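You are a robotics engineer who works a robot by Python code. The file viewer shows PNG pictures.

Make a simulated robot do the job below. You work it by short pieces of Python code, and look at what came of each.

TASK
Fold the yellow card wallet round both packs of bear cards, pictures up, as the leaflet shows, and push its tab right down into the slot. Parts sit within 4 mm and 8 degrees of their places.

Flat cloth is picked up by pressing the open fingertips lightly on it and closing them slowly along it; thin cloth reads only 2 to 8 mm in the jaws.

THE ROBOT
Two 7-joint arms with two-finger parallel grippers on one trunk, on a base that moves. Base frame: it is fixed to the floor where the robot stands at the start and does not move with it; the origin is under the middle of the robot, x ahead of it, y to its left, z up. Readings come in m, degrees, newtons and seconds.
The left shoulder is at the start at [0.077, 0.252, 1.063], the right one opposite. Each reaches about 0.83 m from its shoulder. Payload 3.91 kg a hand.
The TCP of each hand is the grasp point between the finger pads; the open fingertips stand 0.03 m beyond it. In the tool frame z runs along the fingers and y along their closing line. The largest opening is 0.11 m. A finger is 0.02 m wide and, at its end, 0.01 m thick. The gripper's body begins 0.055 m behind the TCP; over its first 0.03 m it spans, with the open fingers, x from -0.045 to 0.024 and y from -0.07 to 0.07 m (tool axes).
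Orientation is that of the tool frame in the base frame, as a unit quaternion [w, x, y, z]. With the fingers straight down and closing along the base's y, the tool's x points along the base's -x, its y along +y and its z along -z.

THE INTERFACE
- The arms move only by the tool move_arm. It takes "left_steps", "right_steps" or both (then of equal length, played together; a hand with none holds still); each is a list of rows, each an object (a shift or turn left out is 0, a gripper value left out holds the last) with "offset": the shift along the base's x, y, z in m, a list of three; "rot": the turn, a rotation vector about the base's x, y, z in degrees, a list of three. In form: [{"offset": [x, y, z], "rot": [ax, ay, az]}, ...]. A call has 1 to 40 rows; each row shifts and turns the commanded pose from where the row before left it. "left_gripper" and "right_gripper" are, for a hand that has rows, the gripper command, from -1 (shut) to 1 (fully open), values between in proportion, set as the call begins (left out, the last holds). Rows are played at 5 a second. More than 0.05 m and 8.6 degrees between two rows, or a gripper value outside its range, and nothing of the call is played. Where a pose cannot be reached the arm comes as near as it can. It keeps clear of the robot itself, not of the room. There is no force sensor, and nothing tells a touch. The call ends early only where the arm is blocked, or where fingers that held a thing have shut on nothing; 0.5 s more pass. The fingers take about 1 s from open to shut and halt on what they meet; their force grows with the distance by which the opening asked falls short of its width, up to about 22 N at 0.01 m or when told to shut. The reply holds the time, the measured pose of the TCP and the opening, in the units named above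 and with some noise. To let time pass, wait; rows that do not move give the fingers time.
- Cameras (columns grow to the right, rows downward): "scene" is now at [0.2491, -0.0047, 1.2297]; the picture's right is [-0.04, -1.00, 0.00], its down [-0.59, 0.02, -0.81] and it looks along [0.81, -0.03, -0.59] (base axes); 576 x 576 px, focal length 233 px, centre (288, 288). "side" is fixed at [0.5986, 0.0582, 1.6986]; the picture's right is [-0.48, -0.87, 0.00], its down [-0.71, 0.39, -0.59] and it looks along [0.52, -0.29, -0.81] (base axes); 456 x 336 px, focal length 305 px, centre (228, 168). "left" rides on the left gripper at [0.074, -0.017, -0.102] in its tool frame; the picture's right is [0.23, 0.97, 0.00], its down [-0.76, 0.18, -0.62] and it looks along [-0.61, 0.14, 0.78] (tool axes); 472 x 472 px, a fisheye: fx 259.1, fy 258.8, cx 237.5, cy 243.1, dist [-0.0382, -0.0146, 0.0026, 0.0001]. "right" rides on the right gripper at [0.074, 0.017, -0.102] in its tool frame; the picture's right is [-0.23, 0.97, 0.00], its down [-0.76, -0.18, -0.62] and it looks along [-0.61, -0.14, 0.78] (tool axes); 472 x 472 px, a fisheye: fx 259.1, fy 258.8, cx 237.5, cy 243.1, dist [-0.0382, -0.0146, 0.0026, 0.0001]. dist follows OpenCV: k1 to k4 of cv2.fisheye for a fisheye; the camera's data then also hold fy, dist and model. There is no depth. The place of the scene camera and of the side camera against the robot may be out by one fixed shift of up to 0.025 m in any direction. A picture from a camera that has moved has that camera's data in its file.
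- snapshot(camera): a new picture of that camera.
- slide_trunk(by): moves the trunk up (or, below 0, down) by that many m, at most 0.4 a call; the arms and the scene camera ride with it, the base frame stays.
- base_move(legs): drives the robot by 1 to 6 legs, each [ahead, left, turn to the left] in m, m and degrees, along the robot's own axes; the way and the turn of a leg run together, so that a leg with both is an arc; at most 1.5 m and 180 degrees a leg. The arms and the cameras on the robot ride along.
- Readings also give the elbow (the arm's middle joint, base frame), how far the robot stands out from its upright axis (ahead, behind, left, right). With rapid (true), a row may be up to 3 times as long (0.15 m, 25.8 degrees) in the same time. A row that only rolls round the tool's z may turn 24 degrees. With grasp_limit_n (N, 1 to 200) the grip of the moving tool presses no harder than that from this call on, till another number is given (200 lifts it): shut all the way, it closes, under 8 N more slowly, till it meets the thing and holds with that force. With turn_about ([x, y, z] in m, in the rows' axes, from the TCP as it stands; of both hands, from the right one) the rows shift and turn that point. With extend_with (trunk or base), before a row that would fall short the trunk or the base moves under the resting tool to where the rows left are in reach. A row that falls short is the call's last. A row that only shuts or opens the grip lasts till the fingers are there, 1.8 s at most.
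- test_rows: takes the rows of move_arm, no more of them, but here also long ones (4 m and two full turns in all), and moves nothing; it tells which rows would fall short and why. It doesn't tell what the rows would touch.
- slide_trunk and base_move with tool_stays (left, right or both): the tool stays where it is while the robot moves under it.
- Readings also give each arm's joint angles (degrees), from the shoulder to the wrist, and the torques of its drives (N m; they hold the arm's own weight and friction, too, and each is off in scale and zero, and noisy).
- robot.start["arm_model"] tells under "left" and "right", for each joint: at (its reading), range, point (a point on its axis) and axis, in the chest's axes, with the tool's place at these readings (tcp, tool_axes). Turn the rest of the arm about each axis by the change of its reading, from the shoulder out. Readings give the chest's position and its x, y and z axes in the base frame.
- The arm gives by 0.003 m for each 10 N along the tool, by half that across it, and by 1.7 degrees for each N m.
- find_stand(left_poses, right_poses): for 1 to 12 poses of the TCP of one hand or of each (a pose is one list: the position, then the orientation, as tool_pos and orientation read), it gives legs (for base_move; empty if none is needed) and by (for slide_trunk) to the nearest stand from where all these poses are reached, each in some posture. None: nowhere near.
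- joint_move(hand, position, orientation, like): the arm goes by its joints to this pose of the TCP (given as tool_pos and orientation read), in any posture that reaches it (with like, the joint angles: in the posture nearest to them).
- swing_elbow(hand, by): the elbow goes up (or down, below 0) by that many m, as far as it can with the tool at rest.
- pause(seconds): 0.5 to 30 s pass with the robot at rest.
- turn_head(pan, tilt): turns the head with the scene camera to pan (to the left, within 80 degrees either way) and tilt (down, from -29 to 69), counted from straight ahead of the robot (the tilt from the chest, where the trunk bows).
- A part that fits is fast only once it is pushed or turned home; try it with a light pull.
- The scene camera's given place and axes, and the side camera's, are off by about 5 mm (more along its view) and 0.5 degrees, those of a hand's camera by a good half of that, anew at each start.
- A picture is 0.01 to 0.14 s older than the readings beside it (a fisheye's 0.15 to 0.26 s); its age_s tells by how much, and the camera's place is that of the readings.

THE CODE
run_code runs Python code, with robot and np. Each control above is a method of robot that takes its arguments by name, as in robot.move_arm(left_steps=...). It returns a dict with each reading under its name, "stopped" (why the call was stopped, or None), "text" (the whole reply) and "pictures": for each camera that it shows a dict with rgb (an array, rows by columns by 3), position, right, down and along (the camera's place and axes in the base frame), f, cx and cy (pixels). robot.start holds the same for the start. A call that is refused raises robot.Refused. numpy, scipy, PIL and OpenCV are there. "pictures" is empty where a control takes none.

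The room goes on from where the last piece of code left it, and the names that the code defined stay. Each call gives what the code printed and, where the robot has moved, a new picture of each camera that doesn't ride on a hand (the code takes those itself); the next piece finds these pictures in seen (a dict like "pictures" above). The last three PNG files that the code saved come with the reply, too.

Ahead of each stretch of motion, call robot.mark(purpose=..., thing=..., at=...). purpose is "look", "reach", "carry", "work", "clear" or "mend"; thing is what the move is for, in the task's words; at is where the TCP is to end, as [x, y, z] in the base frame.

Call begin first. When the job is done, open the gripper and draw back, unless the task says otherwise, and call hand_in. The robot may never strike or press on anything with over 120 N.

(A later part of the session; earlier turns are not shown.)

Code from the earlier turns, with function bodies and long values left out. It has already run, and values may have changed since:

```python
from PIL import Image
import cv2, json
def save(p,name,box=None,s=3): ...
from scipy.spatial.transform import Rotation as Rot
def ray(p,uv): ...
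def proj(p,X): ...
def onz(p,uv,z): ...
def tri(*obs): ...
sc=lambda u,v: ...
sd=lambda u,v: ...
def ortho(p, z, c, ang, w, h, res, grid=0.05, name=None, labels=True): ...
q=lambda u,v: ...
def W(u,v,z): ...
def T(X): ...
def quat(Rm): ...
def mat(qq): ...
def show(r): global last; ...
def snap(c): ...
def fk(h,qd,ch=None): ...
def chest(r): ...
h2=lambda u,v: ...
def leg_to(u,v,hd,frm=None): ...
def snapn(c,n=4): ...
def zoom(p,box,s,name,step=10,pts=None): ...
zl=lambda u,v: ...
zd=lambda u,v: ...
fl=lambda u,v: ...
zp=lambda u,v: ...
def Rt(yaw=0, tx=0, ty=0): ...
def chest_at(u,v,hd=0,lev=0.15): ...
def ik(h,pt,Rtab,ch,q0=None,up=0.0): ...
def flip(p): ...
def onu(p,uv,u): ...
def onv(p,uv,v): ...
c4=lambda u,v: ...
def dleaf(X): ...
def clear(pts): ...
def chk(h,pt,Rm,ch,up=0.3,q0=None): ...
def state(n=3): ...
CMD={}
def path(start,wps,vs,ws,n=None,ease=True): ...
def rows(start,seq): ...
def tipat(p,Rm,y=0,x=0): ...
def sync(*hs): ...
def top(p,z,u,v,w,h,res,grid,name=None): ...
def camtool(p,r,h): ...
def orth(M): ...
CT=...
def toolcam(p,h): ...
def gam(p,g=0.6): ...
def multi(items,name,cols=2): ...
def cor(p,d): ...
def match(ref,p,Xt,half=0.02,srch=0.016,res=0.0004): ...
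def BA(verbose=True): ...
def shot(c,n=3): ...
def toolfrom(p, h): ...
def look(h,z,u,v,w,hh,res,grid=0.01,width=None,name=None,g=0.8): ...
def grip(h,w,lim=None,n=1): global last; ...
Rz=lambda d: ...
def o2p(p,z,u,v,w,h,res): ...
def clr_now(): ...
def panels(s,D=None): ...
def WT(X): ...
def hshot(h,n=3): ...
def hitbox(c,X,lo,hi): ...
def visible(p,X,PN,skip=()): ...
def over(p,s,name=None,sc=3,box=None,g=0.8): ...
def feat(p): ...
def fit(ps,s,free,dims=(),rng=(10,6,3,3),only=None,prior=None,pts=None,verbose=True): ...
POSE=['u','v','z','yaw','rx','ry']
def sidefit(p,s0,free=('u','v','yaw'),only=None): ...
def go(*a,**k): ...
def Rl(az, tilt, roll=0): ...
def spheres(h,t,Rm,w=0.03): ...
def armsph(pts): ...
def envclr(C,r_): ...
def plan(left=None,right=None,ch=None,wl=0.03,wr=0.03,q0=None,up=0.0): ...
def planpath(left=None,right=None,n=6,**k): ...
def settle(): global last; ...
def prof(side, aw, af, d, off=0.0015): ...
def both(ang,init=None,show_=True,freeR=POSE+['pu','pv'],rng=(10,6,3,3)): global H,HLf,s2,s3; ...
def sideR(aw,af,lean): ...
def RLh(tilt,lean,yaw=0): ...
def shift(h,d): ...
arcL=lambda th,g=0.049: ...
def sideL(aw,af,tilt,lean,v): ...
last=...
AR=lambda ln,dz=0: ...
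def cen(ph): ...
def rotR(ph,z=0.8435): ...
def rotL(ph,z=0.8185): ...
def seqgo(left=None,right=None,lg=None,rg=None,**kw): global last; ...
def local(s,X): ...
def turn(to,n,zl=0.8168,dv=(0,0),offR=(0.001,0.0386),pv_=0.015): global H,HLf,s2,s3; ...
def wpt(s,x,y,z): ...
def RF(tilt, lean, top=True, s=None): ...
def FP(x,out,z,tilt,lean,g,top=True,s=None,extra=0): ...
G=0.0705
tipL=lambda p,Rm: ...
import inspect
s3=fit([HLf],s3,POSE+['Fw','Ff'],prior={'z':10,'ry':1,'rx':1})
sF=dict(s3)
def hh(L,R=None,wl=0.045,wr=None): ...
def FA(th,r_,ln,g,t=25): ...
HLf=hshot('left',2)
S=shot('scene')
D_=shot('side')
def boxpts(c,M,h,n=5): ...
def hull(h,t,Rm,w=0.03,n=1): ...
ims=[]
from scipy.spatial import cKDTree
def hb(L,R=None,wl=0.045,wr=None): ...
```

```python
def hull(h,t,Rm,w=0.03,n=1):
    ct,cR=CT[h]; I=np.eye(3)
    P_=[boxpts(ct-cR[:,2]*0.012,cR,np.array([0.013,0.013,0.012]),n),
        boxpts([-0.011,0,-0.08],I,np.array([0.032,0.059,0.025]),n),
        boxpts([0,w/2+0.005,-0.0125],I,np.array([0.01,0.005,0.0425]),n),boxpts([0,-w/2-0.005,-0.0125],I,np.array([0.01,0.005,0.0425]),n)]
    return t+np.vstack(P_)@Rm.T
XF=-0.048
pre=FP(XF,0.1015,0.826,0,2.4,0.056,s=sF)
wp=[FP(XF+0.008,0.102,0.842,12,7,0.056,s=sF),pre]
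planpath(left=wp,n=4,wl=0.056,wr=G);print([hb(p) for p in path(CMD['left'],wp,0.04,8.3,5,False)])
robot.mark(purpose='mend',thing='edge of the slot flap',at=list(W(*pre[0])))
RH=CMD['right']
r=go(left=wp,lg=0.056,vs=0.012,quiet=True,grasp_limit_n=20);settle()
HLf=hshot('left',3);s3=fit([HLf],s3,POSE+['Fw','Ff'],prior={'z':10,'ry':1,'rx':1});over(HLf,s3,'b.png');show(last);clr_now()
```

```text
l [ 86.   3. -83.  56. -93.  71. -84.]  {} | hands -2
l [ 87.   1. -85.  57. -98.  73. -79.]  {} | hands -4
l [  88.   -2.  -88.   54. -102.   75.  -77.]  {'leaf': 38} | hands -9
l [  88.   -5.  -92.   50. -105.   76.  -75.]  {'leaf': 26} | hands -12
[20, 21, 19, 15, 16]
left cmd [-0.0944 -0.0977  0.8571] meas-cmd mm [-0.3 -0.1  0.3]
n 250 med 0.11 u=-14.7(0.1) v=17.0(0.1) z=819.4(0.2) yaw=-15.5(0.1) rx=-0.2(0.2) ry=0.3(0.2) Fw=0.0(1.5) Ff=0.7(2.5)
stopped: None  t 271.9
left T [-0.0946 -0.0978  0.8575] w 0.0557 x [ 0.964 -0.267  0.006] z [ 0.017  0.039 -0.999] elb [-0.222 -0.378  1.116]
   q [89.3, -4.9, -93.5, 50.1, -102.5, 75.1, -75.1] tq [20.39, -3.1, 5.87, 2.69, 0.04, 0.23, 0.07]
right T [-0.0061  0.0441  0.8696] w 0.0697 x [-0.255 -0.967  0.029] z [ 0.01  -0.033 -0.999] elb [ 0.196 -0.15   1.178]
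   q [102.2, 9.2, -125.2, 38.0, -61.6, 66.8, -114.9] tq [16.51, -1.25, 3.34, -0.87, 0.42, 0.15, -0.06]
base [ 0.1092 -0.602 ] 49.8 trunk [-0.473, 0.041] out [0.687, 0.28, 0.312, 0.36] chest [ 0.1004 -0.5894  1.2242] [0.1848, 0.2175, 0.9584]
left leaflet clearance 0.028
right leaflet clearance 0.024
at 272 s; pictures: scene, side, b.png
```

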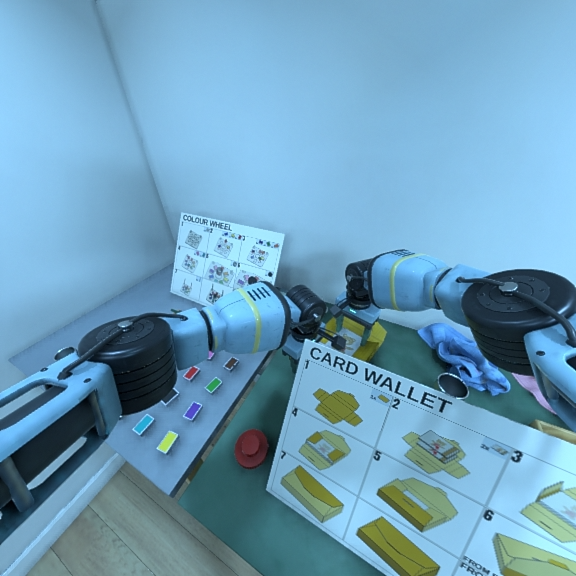

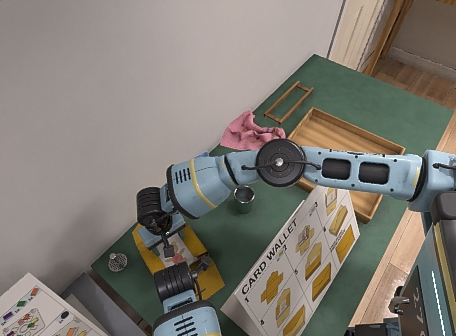

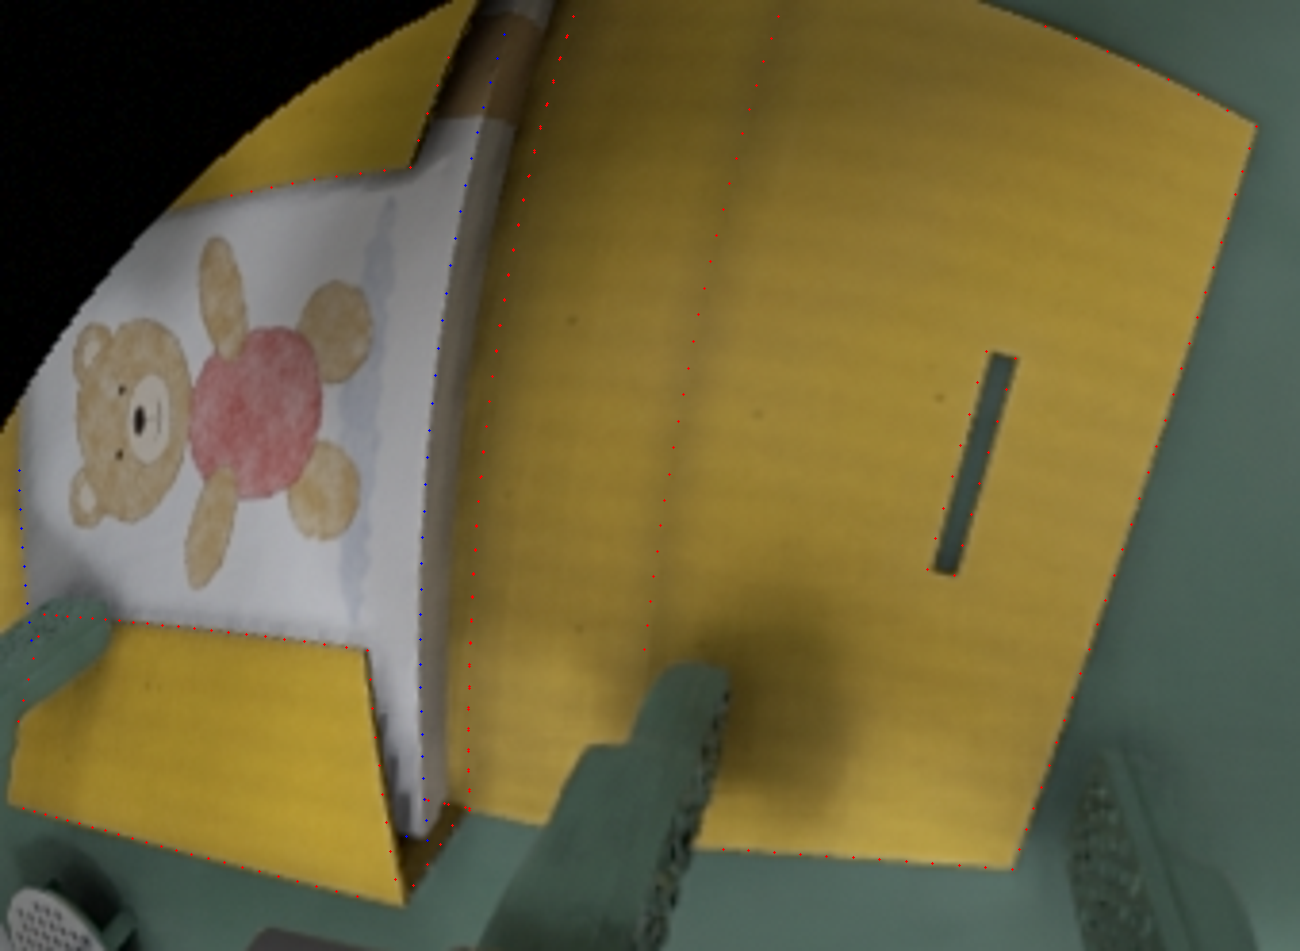

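```python
sF=dict(s3)
def FQ(th,r_,ln,t,g,z0=0.8185):
    a=np.radians(th); return tipat(wpt(sF,XF+0.002,-0.056-r_*np.cos(a),z0+r_*np.sin(a)),RF(t,ln,True,sF),y=g/2)
ROWS=((9,0,7,0),(24,0.0012,15,2.5),(40,0.004,22.8,5.5),(55,0.009,30.3,9.5))
for th,dr,ln,t in ROWS:
    p=FQ(th,0.0935-dr,ln,t,0.05);print(hb(p),end=' ');plan(p,None,wl=0.05,wr=G)
p0=FQ(0,0.0992,2.3,0,0.056,0.8176);p1=FQ(0,0.0960,2.3,0,0.056,0.8176)
robot.mark(purpose='mend',thing='slot flap, caught by its edge',at=list(W(*p1[0])))
go(left=[p0,p1],vs=0.003,quiet=True);show(last)
A0=hshot('left',1);zoom(A0,(180,120,340,290),5,'b.png')
```

```text
13 l [  90.   -2.  -93.   56. -105.   72.  -72.]  {'leaf': 26} | hands -13
18 l [  90.    4.  -91.   66. -108.   67.  -68.]  {'leaf': 35} | hands -8
15 l [  90.    8.  -88.   71. -109.   61.  -68.]  {'leaf': 37} | hands -3
24 l [  90.   10.  -87.   72. -107.   53.  -72.]  {} | hands 5
left cmd [-0.0924 -0.0915  0.8487] meas-cmd mm [-0.6 -1.5  3.7]
stopped: None  t 273.6
left T [-0.093  -0.093   0.8524] w 0.0564 x [ 0.964 -0.267 -0.002] z [ 0.006  0.029 -1.   ] elb [-0.208 -0.374  1.116]
   q [88.8, -7.7, -93.7, 44.7, -102.2, 75.1, -77.7] tq [18.23, -4.28, 4.71, 2.6, -0.09, -0.97, 0.11]
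right T [-0.0061  0.0439  0.8696] w 0.0697 x [-0.256 -0.966  0.025] z [ 0.011 -0.029 -1.   ] elb [ 0.195 -0.151  1.176]
   q [102.1, 9.2, -125.3, 37.9, -61.7, 66.7, -115.0] tq [16.69, -1.23, 3.68, -0.03, 0.56, 0.35, -0.01]
base [ 0.1092 -0.602 ] 49.8 trunk [-0.473, 0.041] out [0.687, 0.28, 0.314, 0.359] chest [ 0.1001 -0.5901  1.2241] [0.1841, 0.2172, 0.9586]
at 274 s; pictures: scene, side, b.png
```

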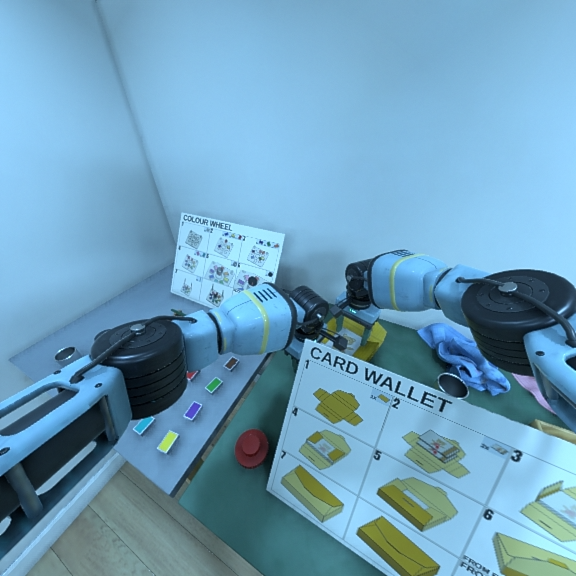

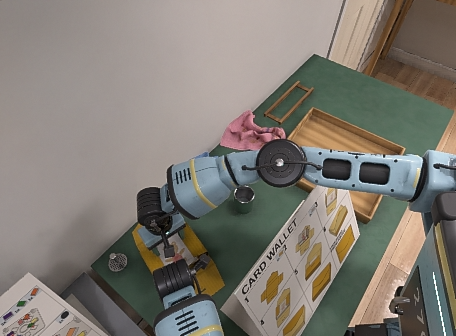

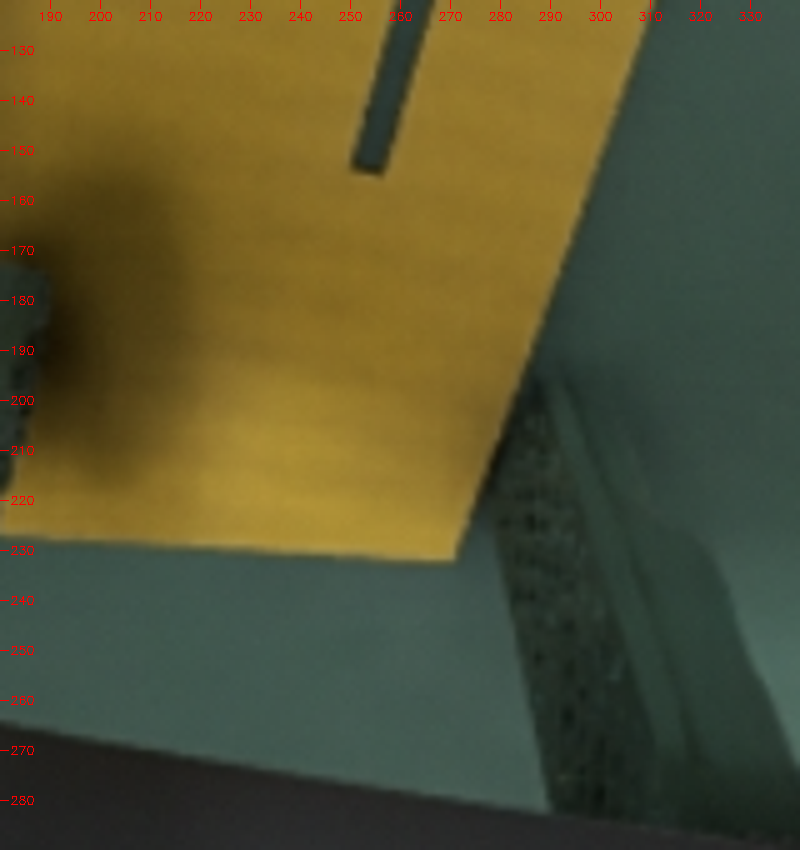

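```python
robot.mark(purpose='work',thing='slot flap, folded up',at=list(W(*FQ(55,0.0845,30.3,9.5,0.05)[0])))
seqgo(left=[FQ(0,0.0955,2.7,0,0.056,0.8180)],lg=0,grasp_limit_n=1.7);g=last['left_gripper_width'];print(last['clock'])
r0=0.0955-(0.056-g)/2-0.0008;print(g,r0)
if g>0.04:
    sq=[FQ(th,r0-dr,ln,t,g) for th,dr,ln,t in ROWS]
    seqgo(left=sq);print(last['clock'])
    grip('left',max(0.02,last['left_gripper_width']-0.004),20)
HLf=hshot('left',2);H=hshot('right',2)
Image.fromarray(np.hstack([H['rgb'],HLf['rgb']])).resize((1888,944),Image.BICUBIC).save('a.png')
show(last)
```

```text
left meas-cmd [-0.5 -1.4  3.2] [19.73, -4.65, 5.46, 2.82, -0.04, -0.94, 0.14] 0.0572
274.0
0.0572 0.09530000000000001
left meas-cmd [0.3 0.5 0.1] [19.84, -1.67, 7.72, 3.79, 0.14, -0.15, 0.13] 0.0408
275.8
left width 0.0366 None
stopped: None  t 277.0
left T [-0.0891 -0.0616  0.9289] w 0.0366 x [ 0.928 -0.345  0.14 ] z [ 0.289  0.433 -0.853] elb [-0.301 -0.412  1.124]
   q [89.7, 9.2, -86.3, 71.2, -107.3, 54.1, -72.2] tq [20.69, -2.59, 7.86, 3.26, 0.09, -0.19, 0.08]
right T [-0.0062  0.0439  0.8696] w 0.0697 x [-0.255 -0.967  0.029] z [ 0.01  -0.033 -0.999] elb [ 0.196 -0.151  1.174]
   q [102.2, 9.2, -125.2, 38.1, -61.6, 66.8, -114.9] tq [17.0, -1.25, 3.51, -0.79, 0.38, 0.11, -0.09]
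base [ 0.1092 -0.602 ] 49.8 trunk [-0.473, 0.041] out [0.687, 0.28, 0.343, 0.36] chest [ 0.1008 -0.5889  1.2228] [0.1848, 0.2175, 0.9584]
at 277 s; pictures: scene, side, a.png
```

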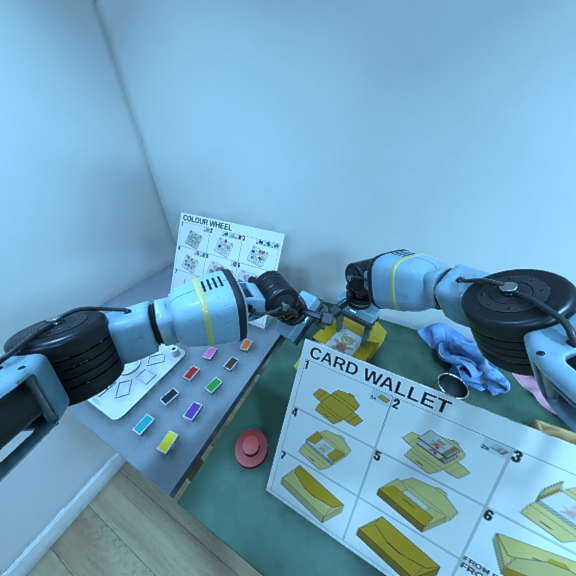

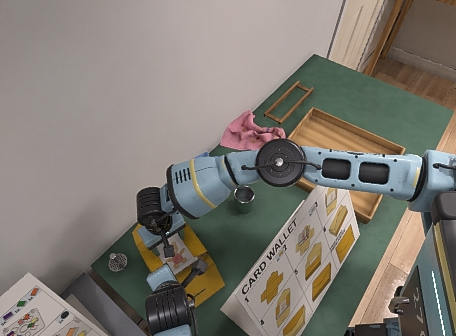

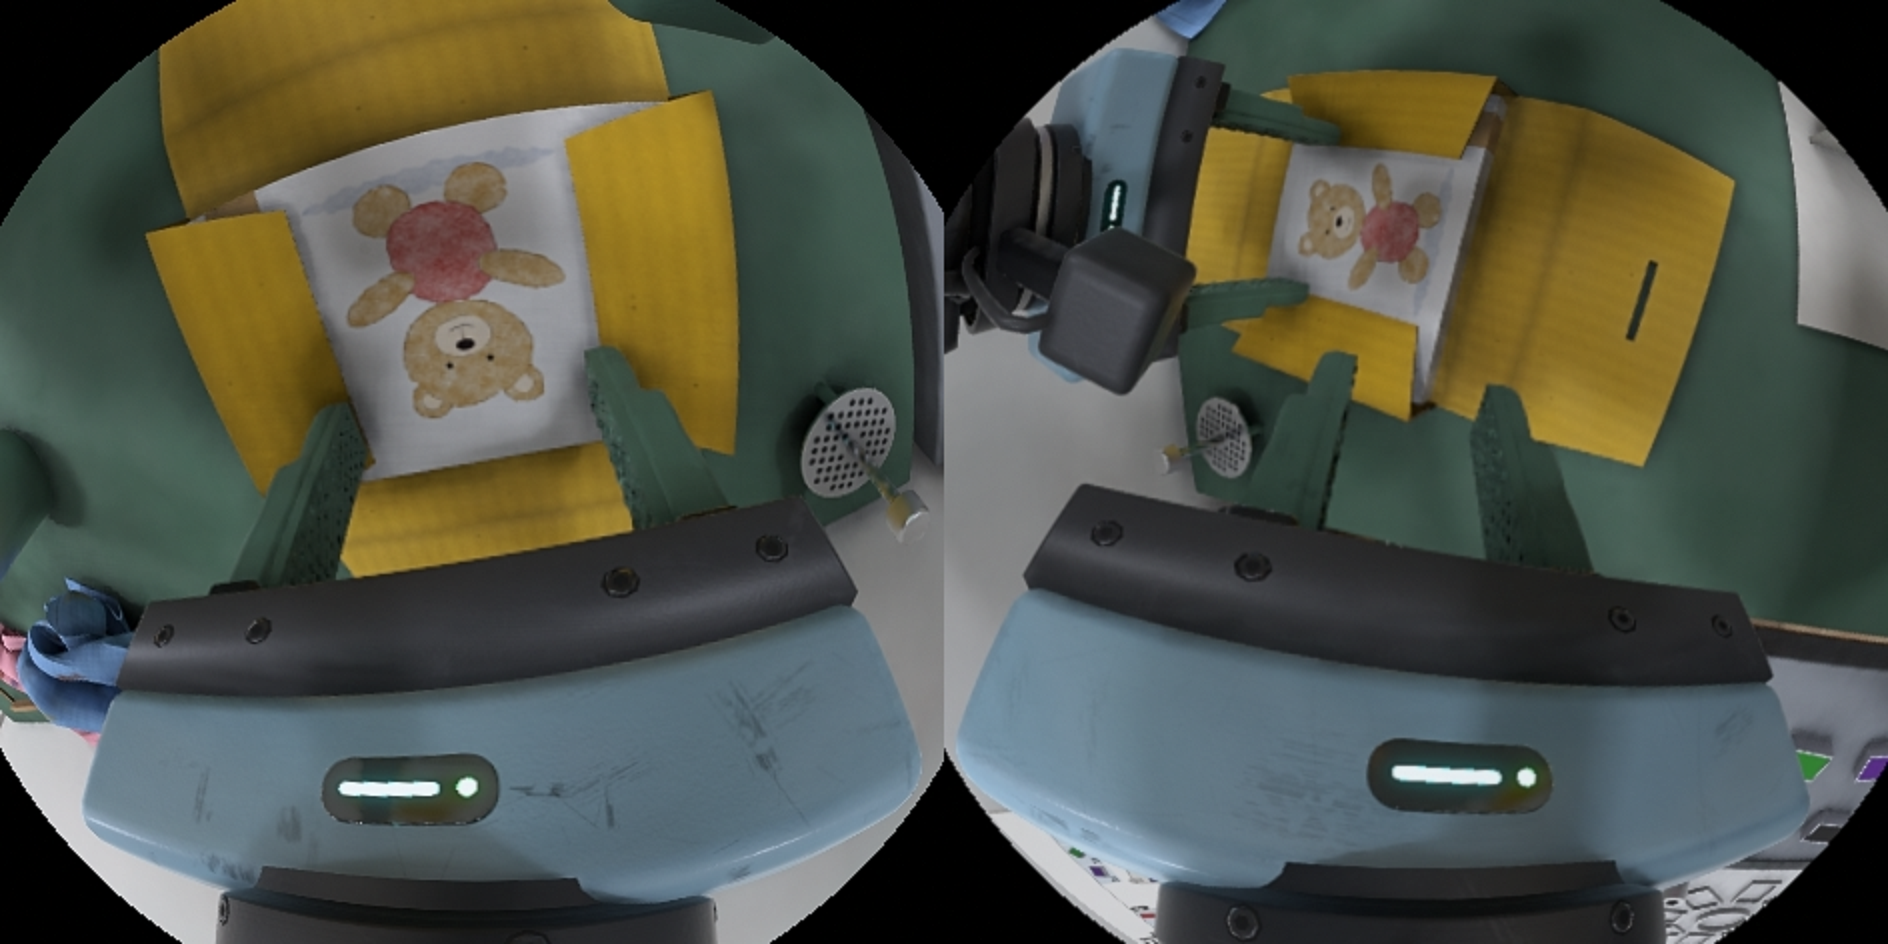

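```python
s3=fit([HLf],s3,POSE+['Fw','Ff'],prior={'z':10,'ry':1,'rx':1})
XF=-0.046
pre=FQ(0,0.1005,2.7,0,0.056,0.826)
wp=[FQ(28,0.101,17,3,0.056),pre]
print([hb(p,wl=0.056) for p in path(CMD['left'],wp,0.04,8.3,6,False)])
p0=FQ(0,0.0988,2.7,0,0.056,0.8186);p1=FQ(0,0.0962,2.7,0,0.056,0.8184)
robot.mark(purpose='mend',thing='slot flap, caught by its edge',at=list(W(*p1[0])))
go(left=wp,lg=0.056,vs=0.02,quiet=True)
go(left=[p0,p1],vs=0.003,quiet=True);show(last)
A0=hshot('left',2);zoom(A0,(180,120,340,290),5,'b.png');s3=fit([A0],s3,POSE+['Fw','Ff'],prior={'z':10,'ry':1,'rx':1})
```

```text
n 368 med 0.14 u=-13.3(0.1) v=16.9(0.2) z=821.4(0.2) yaw=-15.6(0.1) rx=-0.2(0.2) ry=0.5(0.3) Fw=-4.5(2.3) Ff=9.2(3.4)
[20, 16, 20, 19, 14, 15]
left cmd [-0.0918 -0.0965  0.8573] meas-cmd mm [-0.5  0.4 -0.1]
left cmd [-0.0906 -0.0924  0.8497] meas-cmd mm [-0.7 -2.5  1.7]
stopped: None  t 280.0
left T [-0.0913 -0.0949  0.8514] w 0.0567 x [ 0.963 -0.269  0.001] z [ 0.012  0.039 -0.999] elb [-0.21  -0.376  1.115]
   q [89.0, -6.8, -94.2, 46.7, -102.0, 74.4, -76.7] tq [18.95, -3.85, 5.19, 2.0, -0.23, -0.61, 0.06]
right T [-0.0062  0.0437  0.8696] w 0.0697 x [-0.255 -0.967  0.027] z [ 0.011 -0.031 -0.999] elb [ 0.195 -0.152  1.175]
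   q [102.1, 9.2, -125.2, 37.9, -61.6, 66.7, -115.0] tq [16.3, -1.55, 3.36, -0.69, 0.47, 0.39, -0.02]
base [ 0.1091 -0.6021] 49.8 trunk [-0.473, 0.041] out [0.687, 0.28, 0.313, 0.359] chest [ 0.1    -0.5911  1.2246] [0.1841, 0.217, 0.9587]
n 187 med 0.16 u=-14.6(0.1) v=19.0(0.1) z=817.8(0.2) yaw=-15.3(0.1) rx=-0.3(0.2) ry=0.2(0.3) Fw=0.4(1.5) Ff=1.6(2.3)
at 280 s; pictures: scene, side, b.png
```

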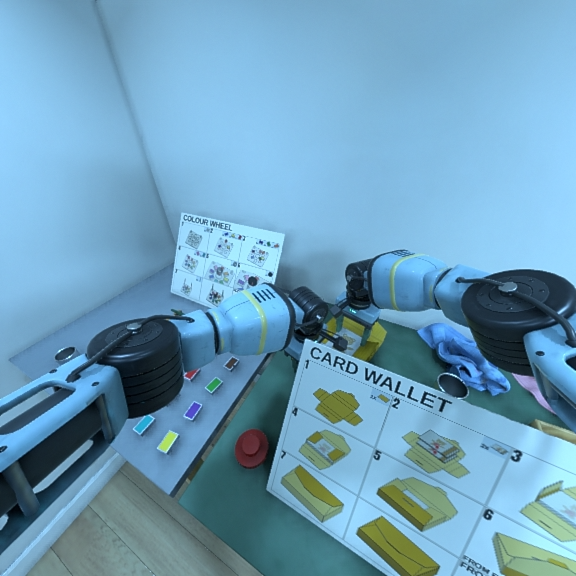

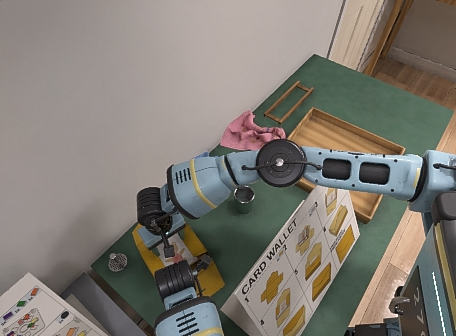

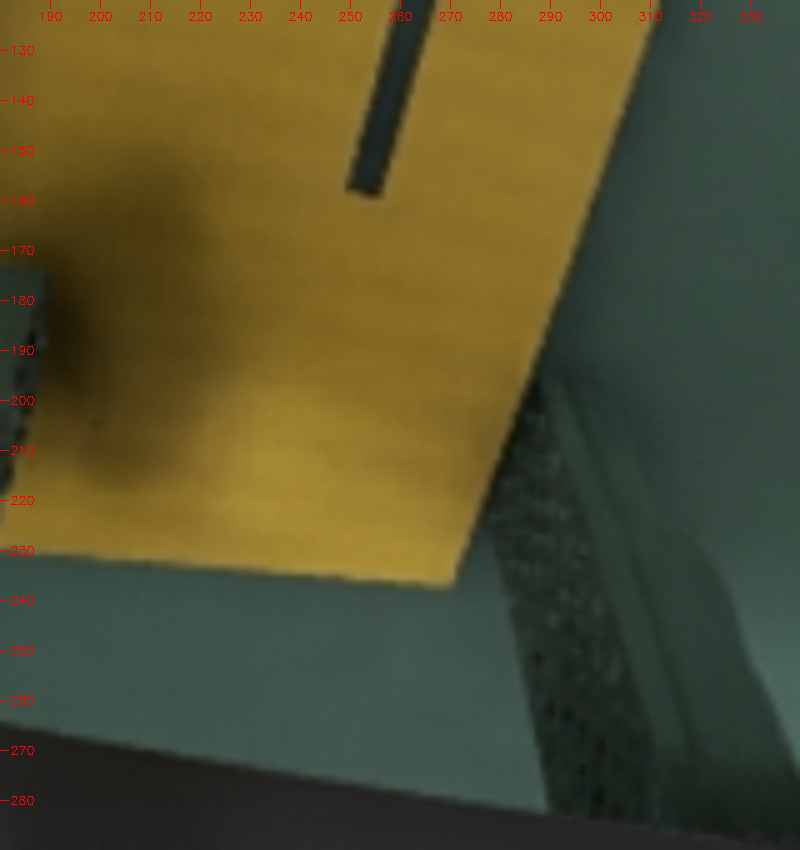

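```python
robot.mark(purpose='work',thing='slot flap, folded up',at=list(W(*FQ(55,0.0845,31,22,0.05)[0])))
grip('left',0,2);g=last['left_gripper_width'];r0=0.0962-(0.056-g)/2-0.001;print(g,r0,last['clock'],last['left_joint torques'])
wp=[FQ(0,r0,2.7,0,g,0.8225),FQ(0,r0-0.0005,3,10,g,0.8262),FQ(0,r0-0.0012,4,20,g,0.8295)]
go(left=wp,vs=0.0025,ws=5,quiet=True);print(last['clock'],last['left_gripper_width'],last['left_joint torques'],last['right_joint torques'])
A1=hshot('left',1);multi([(A0,(180,120,340,290),5,None),(A1,(180,120,340,290),5,None)],'b.png')
```

```text
left width 0.0567 None
0.0567 0.09555 285.2 [19.16, -3.08, 4.82, 2.43, -0.3, -0.64, 0.04]
left cmd [-0.1001 -0.0881  0.8596] meas-cmd mm [-0.1 -2.1 -0.6]
287.7 0.0565 [21.71, -5.32, 5.47, 3.89, 0.71, -0.54, 0.06] [17.14, -1.37, 3.53, -0.6, 0.5, 0.22, -0.22]
at 289 s; pictures: scene, side, b.png
```

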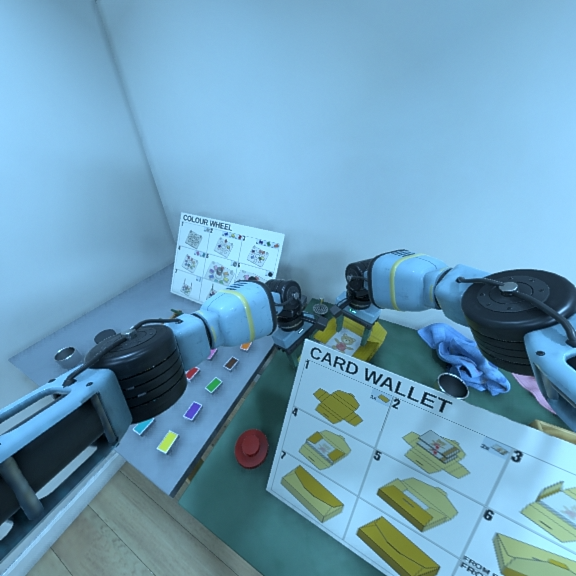

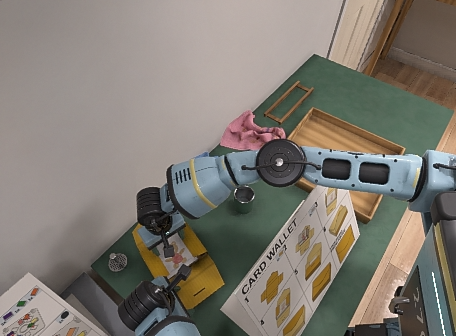

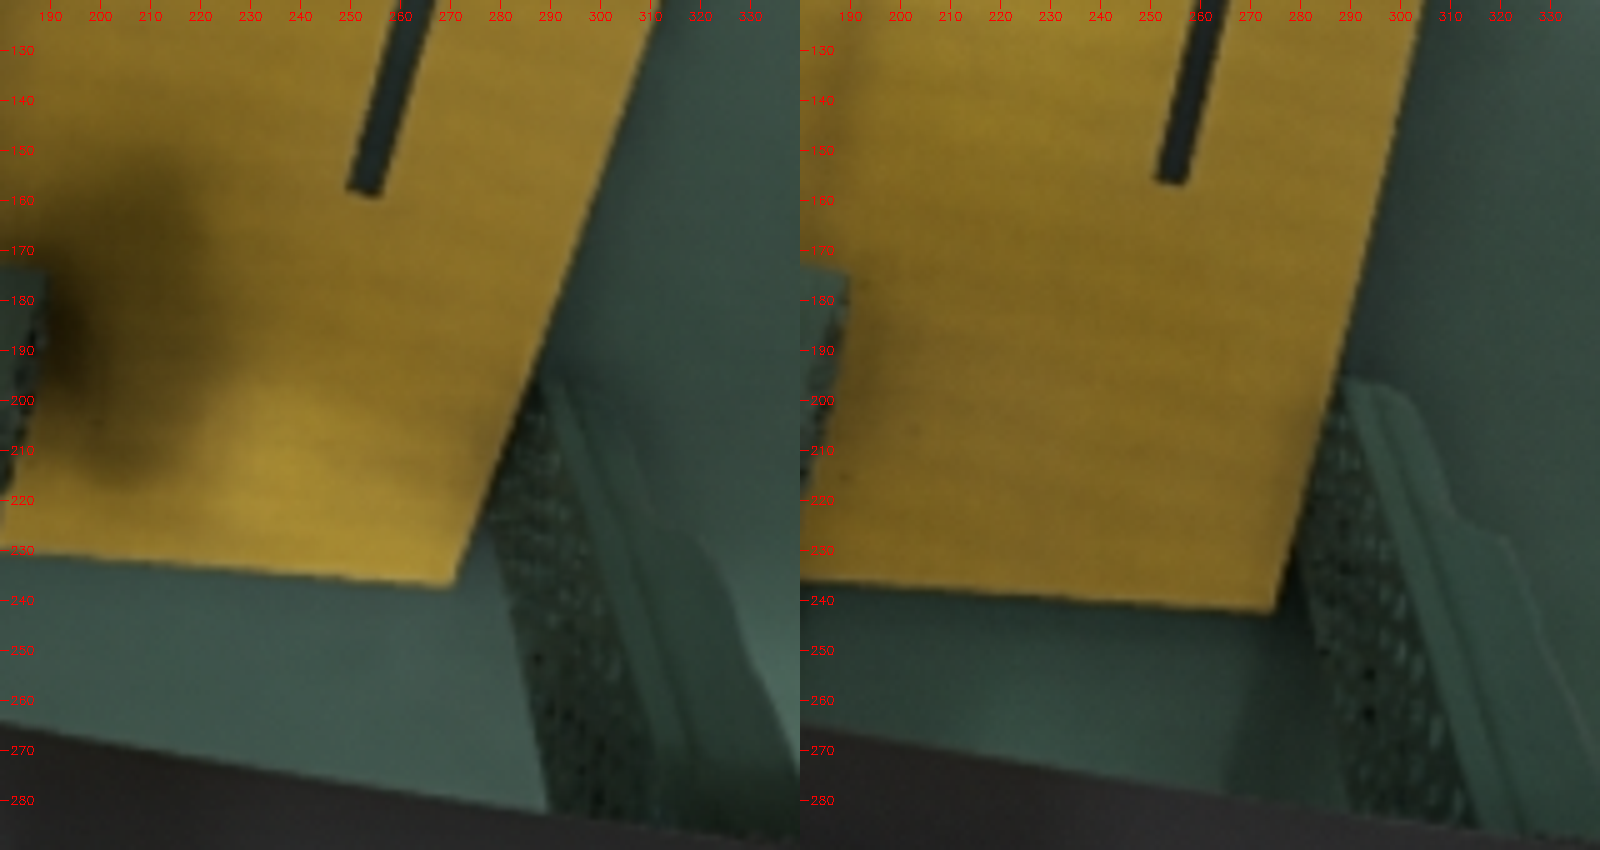

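```python
wp=[FQ(th,r0-dr,ln,22,g,0.8200) for th,dr,ln in ((14,0.002,8),(26,0.004,16),(40,0.007,24),(55,0.012,32))]
print([hb(p,wl=0.05) for p in wp])
go(left=wp,vs=0.02,quiet=True);print(last['clock'],last['left_gripper_width'],last['left_joint torques'])
grip('left',max(0.02,last['left_gripper_width']-0.005),20)
HLf=hshot('left',2);H=hshot('right',2)
Image.fromarray(np.hstack([H['rgb'],HLf['rgb']])).resize((1888,944),Image.BICUBIC).save('a.png')
show(last)
```

```text
[35, 27, 26, 23]
left cmd [-0.0932 -0.0595  0.9271] meas-cmd mm [-0.3  0.7  0. ]
292.5 0.0449 [21.51, -3.37, 7.34, 4.0, 0.29, -0.46, 0.03]
left width 0.0402 None
stopped: None  t 293.5
left T [-0.0935 -0.0587  0.9272] w 0.0402 x [ 0.84  -0.442  0.316] z [ 0.491  0.368 -0.79 ] elb [-0.294 -0.415  1.099]
   q [84.6, 9.1, -77.2, 63.4, -93.1, 55.2, -93.2] tq [21.13, -2.96, 7.74, 4.31, 0.28, -0.46, 0.03]
right T [-0.0069  0.043   0.8691] w 0.0698 x [-0.26  -0.965  0.027] z [ 0.01  -0.031 -0.999] elb [ 0.196 -0.15   1.175]
   q [102.2, 9.2, -125.3, 38.0, -61.6, 66.8, -114.8] tq [16.67, -1.64, 3.61, -0.68, 0.44, 0.22, -0.14]
base [ 0.1092 -0.602 ] 49.8 trunk [-0.473, 0.041] out [0.688, 0.28, 0.351, 0.36] chest [ 0.0999 -0.5899  1.2243] [0.1848, 0.2175, 0.9584]
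at 294 s; pictures: scene, side, a.png
```

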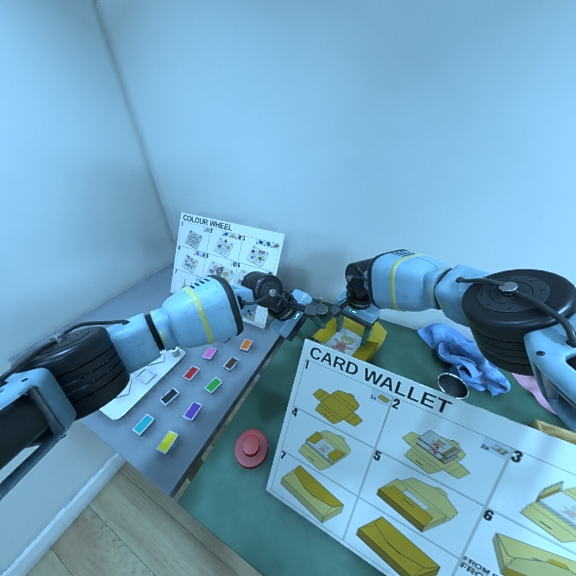

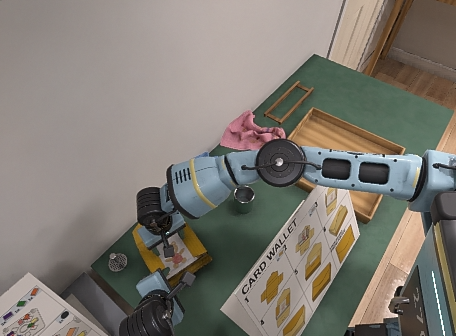

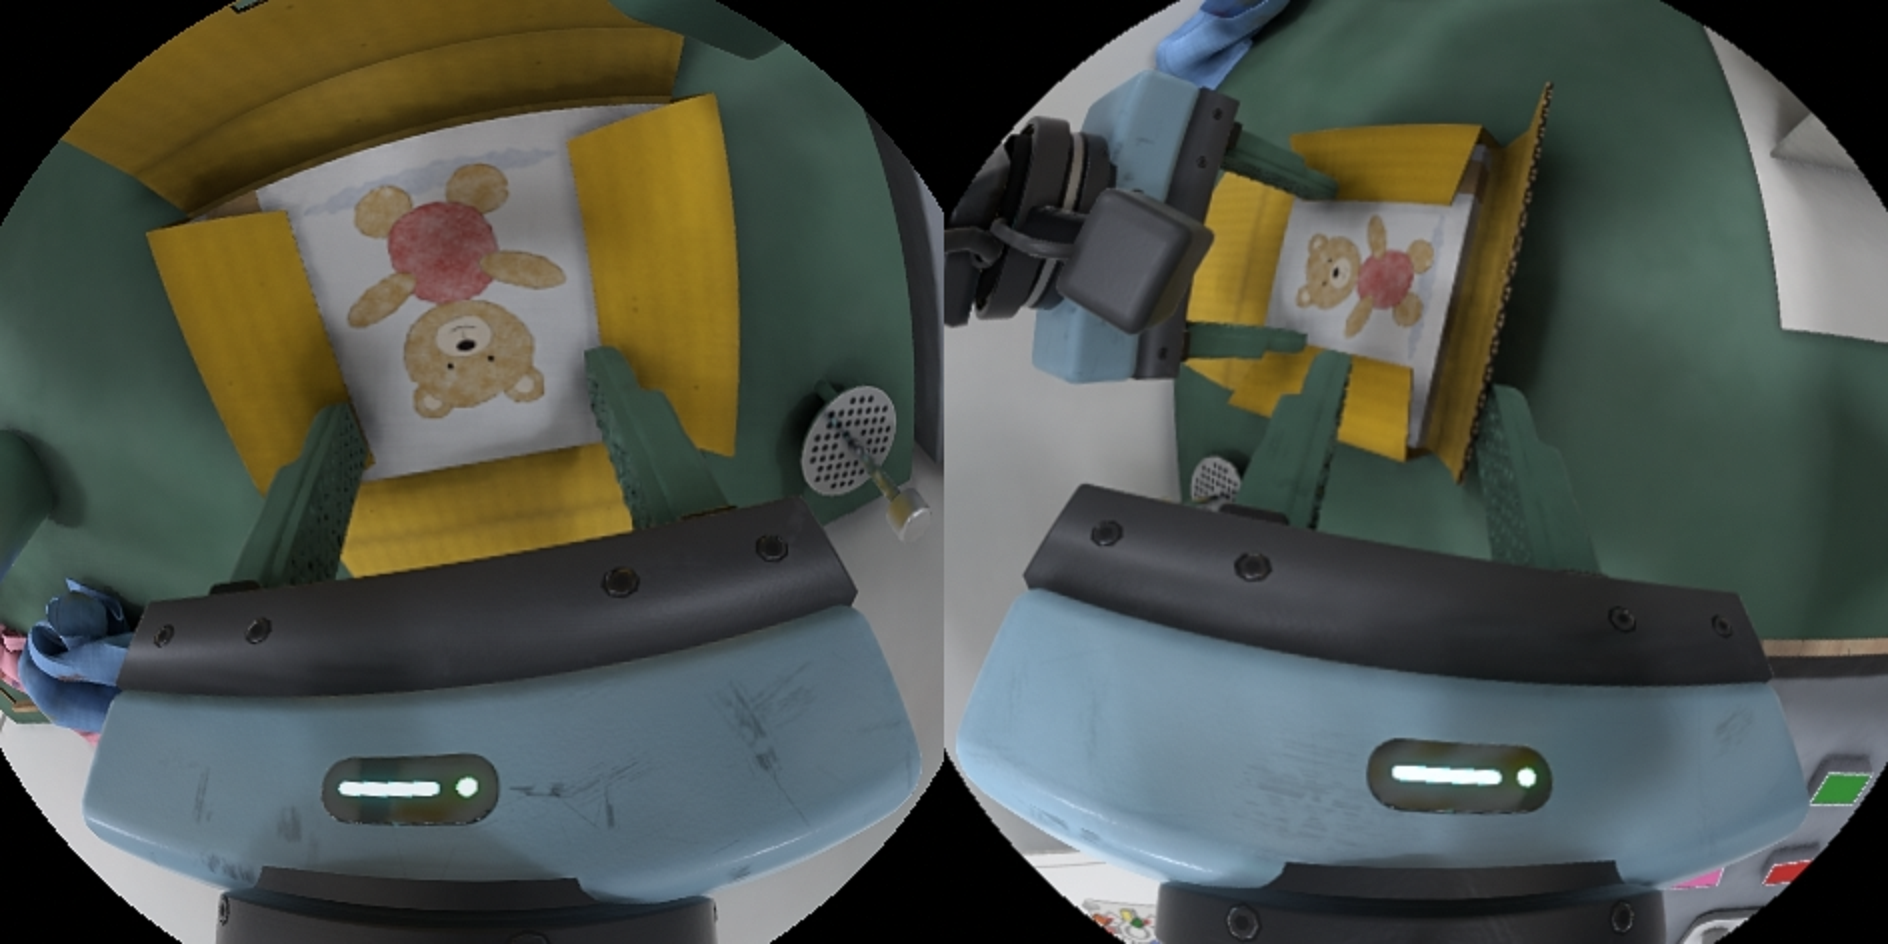

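```python
s3=fit([HLf],dict(s3,Fw=42,Ff=32,z=821,v=16.5,u=-14),POSE+['Fw','Ff'],prior={'z':10,'ry':1,'rx':1});over(HLf,s3,'b.png')
sW=dict(s3,z=819.6,rx=0,ry=0)
def fverts(g,sg):
    return np.array([(x,sg*(g/2+y),z) for x in (-0.0095,0.0095) for y,z in ((0,0.03),(0.006,0.03),(0.0095,0.027))])
def onF(s,Rm,g,aw,af,d,x,pen=0.0,side='F',sgs=(1,)):
    sy=-1 if side=='F' else 1
    o,z=prof(side,aw,af,d); P=wpt(s,x,sy*(0.056+o),s['z']/1000+z)
    b=np.radians(aw+af); n=Rz(s['yaw'])@np.array([0,sy*np.sin(b),-np.cos(b)])
    V=np.vstack([fverts(g,k) for k in sgs])@Rm.T; h=V@n; w=np.exp(-(h-h.min())/0.002); c=(V*w[:,None]).sum(0)/w.sum(); c-=n*(c@n-h.min())
    return (P-c-n*pen,Rm)
def inner(s,p,g,aw,af):
    o,z=prof('F',aw,af,0); P=wpt(s,0,-0.056-o,s['z']/1000+z); b=np.radians(aw+af);M=Rz(s['yaw'])
    n=M@[0,-np.sin(b),-np.cos(b)]; e=M@[0,-np.cos(b),np.sin(b)]
    V=p[0]+fverts(g,-1)@p[1].T-P
    return 'inner x %d..%d d %d..%d h %d..%d'%tuple(1000*np.array([f(V@a) for a in (M[:,0],e,n) for f in (np.min,np.max)]))
R0=CMD['left'][1]
print((Rot.from_matrix(Rl(37,38,0).T@R0).as_rotvec(degrees=True)))
for az,ti,ro,gg,aw,af,d in ((40,47,55,0.04,62,36,52),(43,54,45,0.04,80,45,42),(45,58,28,0.034,90,58,35),(46,60,12,0.018,90,74,30),(46,60,0,0.004,90,90,28)):
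  for sg in (1,):
    p=onF(sW,Rl(az,ti,sg*ro),gg,aw,af,d/1000,-0.043);print(hb(p,wl=gg),inner(sW,p,gg,aw,af),end=' ');plan(p,None,wl=gg,wr=G)
```

```text
n 409 med 0.17 u=-13.4(0.1) v=17.4(0.2) z=822.3(0.3) yaw=-15.8(0.1) rx=-0.3(0.2) ry=0.4(0.2) Fw=42.3(0.4) Ff=28.9(0.7)
[ 0.1961  0.0802 58.8973]
17 inner x -54..-34 d 79..95 h -32..-24 l [ 83.   7. -75.  59. -89.  47. -93.]  {} | hands 5
6 inner x -64..-44 d 78..96 h -12..-3 l [ 80.   4. -73.  51. -82.  40. -93.]  {} | hands 19
13 inner x -74..-55 d 63..80 h 0..12 l [ 80.   1. -77.  44. -69.  34. -87.]  {} | hands 18
23 inner x -69..-52 d 43..57 h 0..16 l [ 78.   3. -79.  45. -63.  31. -76.]  {} | hands 23
26 inner x -59..-45 d 32..43 h 0..17 l [ 75.   2. -75.  45. -69.  32. -63.]  {} | hands 29
at 294 s; pictures: b.png
```

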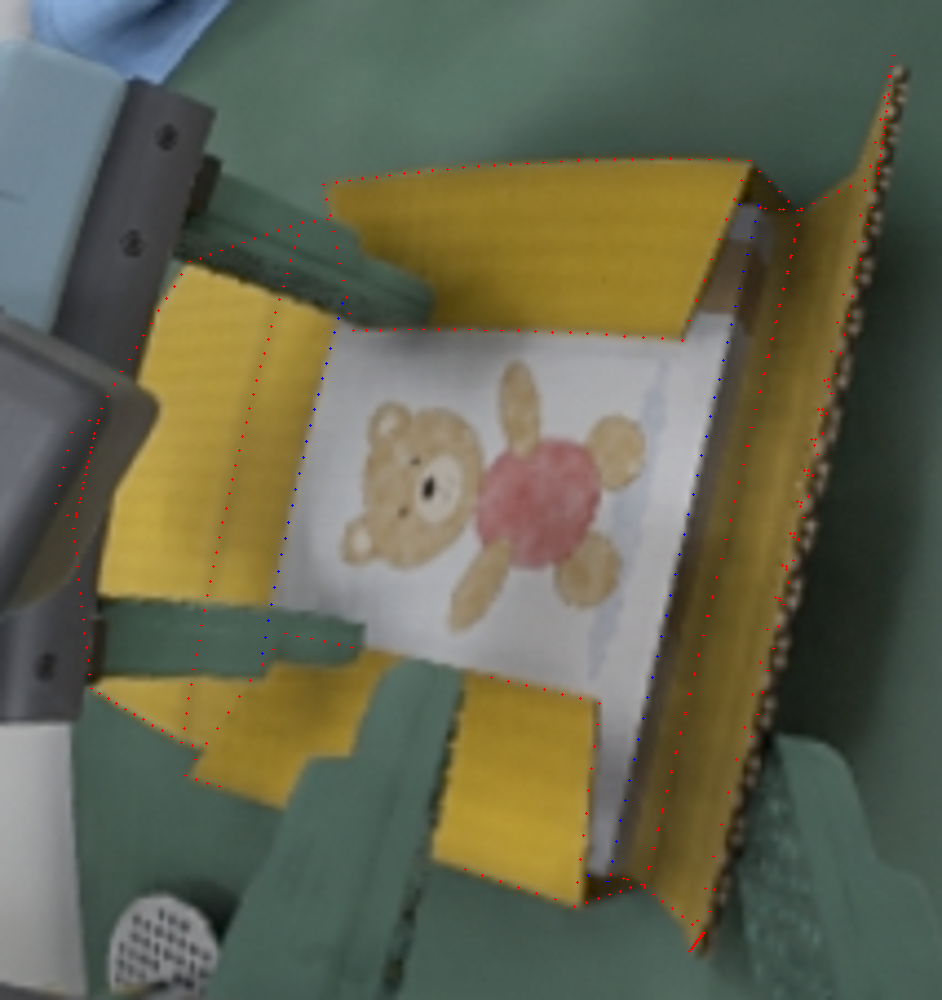

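```python
PL=((40,48,54,0.04,62,36,50,-0.047),(44,56,40,0.04,82,46,38,-0.048),(46,59,26,0.034,90,60,33,-0.047),(46,60,12,0.018,90,75,30,-0.046),(46,60,0,0.004,90,90,28,-0.046))
PW=[]
for az,ti,ro,gg,aw,af,d,x in PL:
    p=onF(sW,Rl(az,ti,ro),gg,aw,af,d/1000,x);PW.append(p);print(hb(p,wl=gg),inner(sW,p,gg,aw,af),end=' ');plan(p,None,wl=gg,wr=G)
print([hb(p,wl=0.04) for p in path(CMD['left'],PW[:3],0.04,8.3,10,False)])
go(left=PW,test=True,vs=0.012)
```

```text
22 inner x -59..-39 d 77..93 h -31..-23 l [ 82.   8. -74.  59. -88.  47. -94.]  {} | hands 11
6 inner x -74..-54 d 73..91 h -10..-1 l [ 79.   4. -73.  50. -79.  38. -91.]  {} | hands 28
19 inner x -80..-61 d 60..77 h 0..13 l [ 80.   2. -78.  44. -67.  33. -86.]  {} | hands 22
25 inner x -72..-55 d 43..57 h 0..16 l [ 77.   2. -75.  44. -67.  32. -76.]  {} | hands 25
27 inner x -62..-48 d 32..43 h 0..17 l [ 77.   2. -78.  44. -65.  31. -65.]  {} | hands 31
[22, 21, 24, 23, 17, 10, 5, 7, 13, 19]
12 every row is in reach
at 294 s; pictures: scene, side
```

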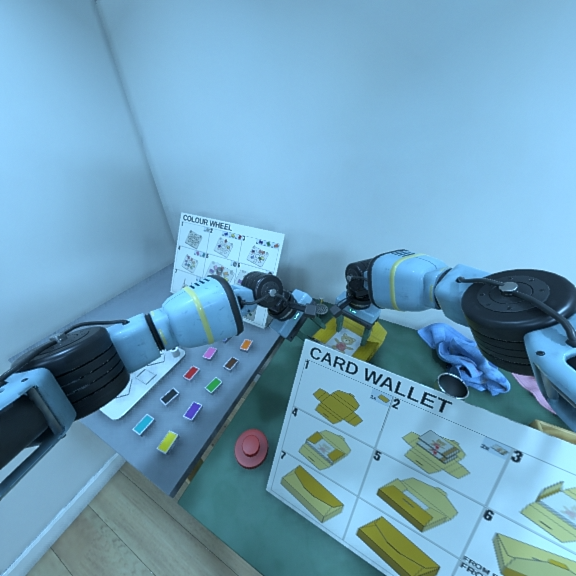

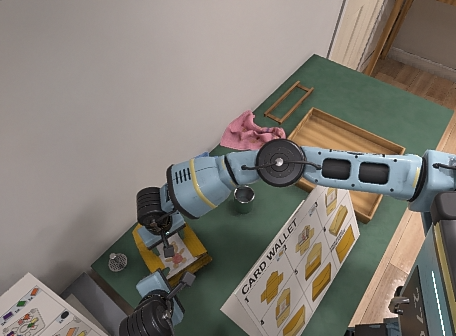

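```python
PL=((40,48,49,0.04,62,36,51,-0.046),(44,56,32,0.04,82,46,38,-0.046),(46,59,22,0.04,90,60,33,-0.044),(46,60,10,0.018,90,75,30,-0.044),(46,60,0,0.004,90,90,28,-0.046))
PW=[]
for az,ti,ro,gg,aw,af,d,x in PL:
    p=onF(sW,Rl(az,ti,ro),gg,aw,af,d/1000,x);PW.append(p);print(hb(p,wl=gg),inner(sW,p,gg,aw,af))
cl=[hb(p,wl=0.04) for p in path(CMD['left'],PW[:3],0.04,8.3,10,False)];print(cl)
if min(cl)>=8:
    robot.mark(purpose='work',thing='slot flap, folded over the side flaps',at=list(W(*PW[2][0])))
    go(left=PW[:3],vs=0.012,ws=7);settle()
    both(['Fw','Ff'],dict(Fw=88,Ff=60),freeR=POSE)
```

```text
26 inner x -64..-43 d 76..93 h -32..-25
7 inner x -78..-57 d 69..89 h -12..-4
21 inner x -83..-65 d 63..79 h -1..11
24 inner x -71..-54 d 42..56 h 0..16
27 inner x -62..-48 d 32..43 h 0..17
[24, 23, 26, 26, 21, 15, 9, 8, 14, 21]
stopped: None  t 295.8
left T [-0.0886  0.0034  0.8998] w 0.0395 x [0.602 0.084 0.794] z [ 0.597  0.613 -0.518] elb [-0.239 -0.412  1.055]
   q [74.9, 0.2, -64.0, 43.3, -81.8, 38.8, -80.8] tq [19.67, -4.49, 3.82, 6.52, 0.31, -0.14, 0.13]
right T [-0.0069  0.0429  0.869 ] w 0.0698 x [-0.26  -0.965  0.027] z [ 0.01  -0.031 -0.999] elb [ 0.196 -0.15   1.175]
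   q [102.2, 9.2, -125.3, 38.0, -61.7, 66.7, -114.8] tq [16.63, -1.74, 3.45, -0.57, 0.5, 0.29, -0.14]
base [ 0.1092 -0.602 ] 49.8 trunk [-0.473, 0.041] out [0.687, 0.28, 0.317, 0.36] chest [ 0.0999 -0.5901  1.2243] [0.1847, 0.2174, 0.9584]
left cmd [-0.0881  0.0031  0.8986] meas-cmd mm [-0.5  0.3  1.2]
n 211 med 0.11 u=-14.9(0.1) v=14.7(0.3) z=816.2(0.2) yaw=-15.5(0.1) rx=0.4(0.2) ry=0.2(0.2) Fw=91.0(0.7) Ff=58.9(0.6)
n 227 med 0.09 u=-13.5(0.2) v=18.4(0.2) z=821.0(0.4) yaw=-15.9(0.1) rx=0.5(0.2) ry=-0.4(0.2) pu=-2.6(30.0) pv=-0.0(0.4) Fw=90.2(0.7) Ff=60.4(1.2)
at 296 s; pictures: scene, side, a.png, b.png
```

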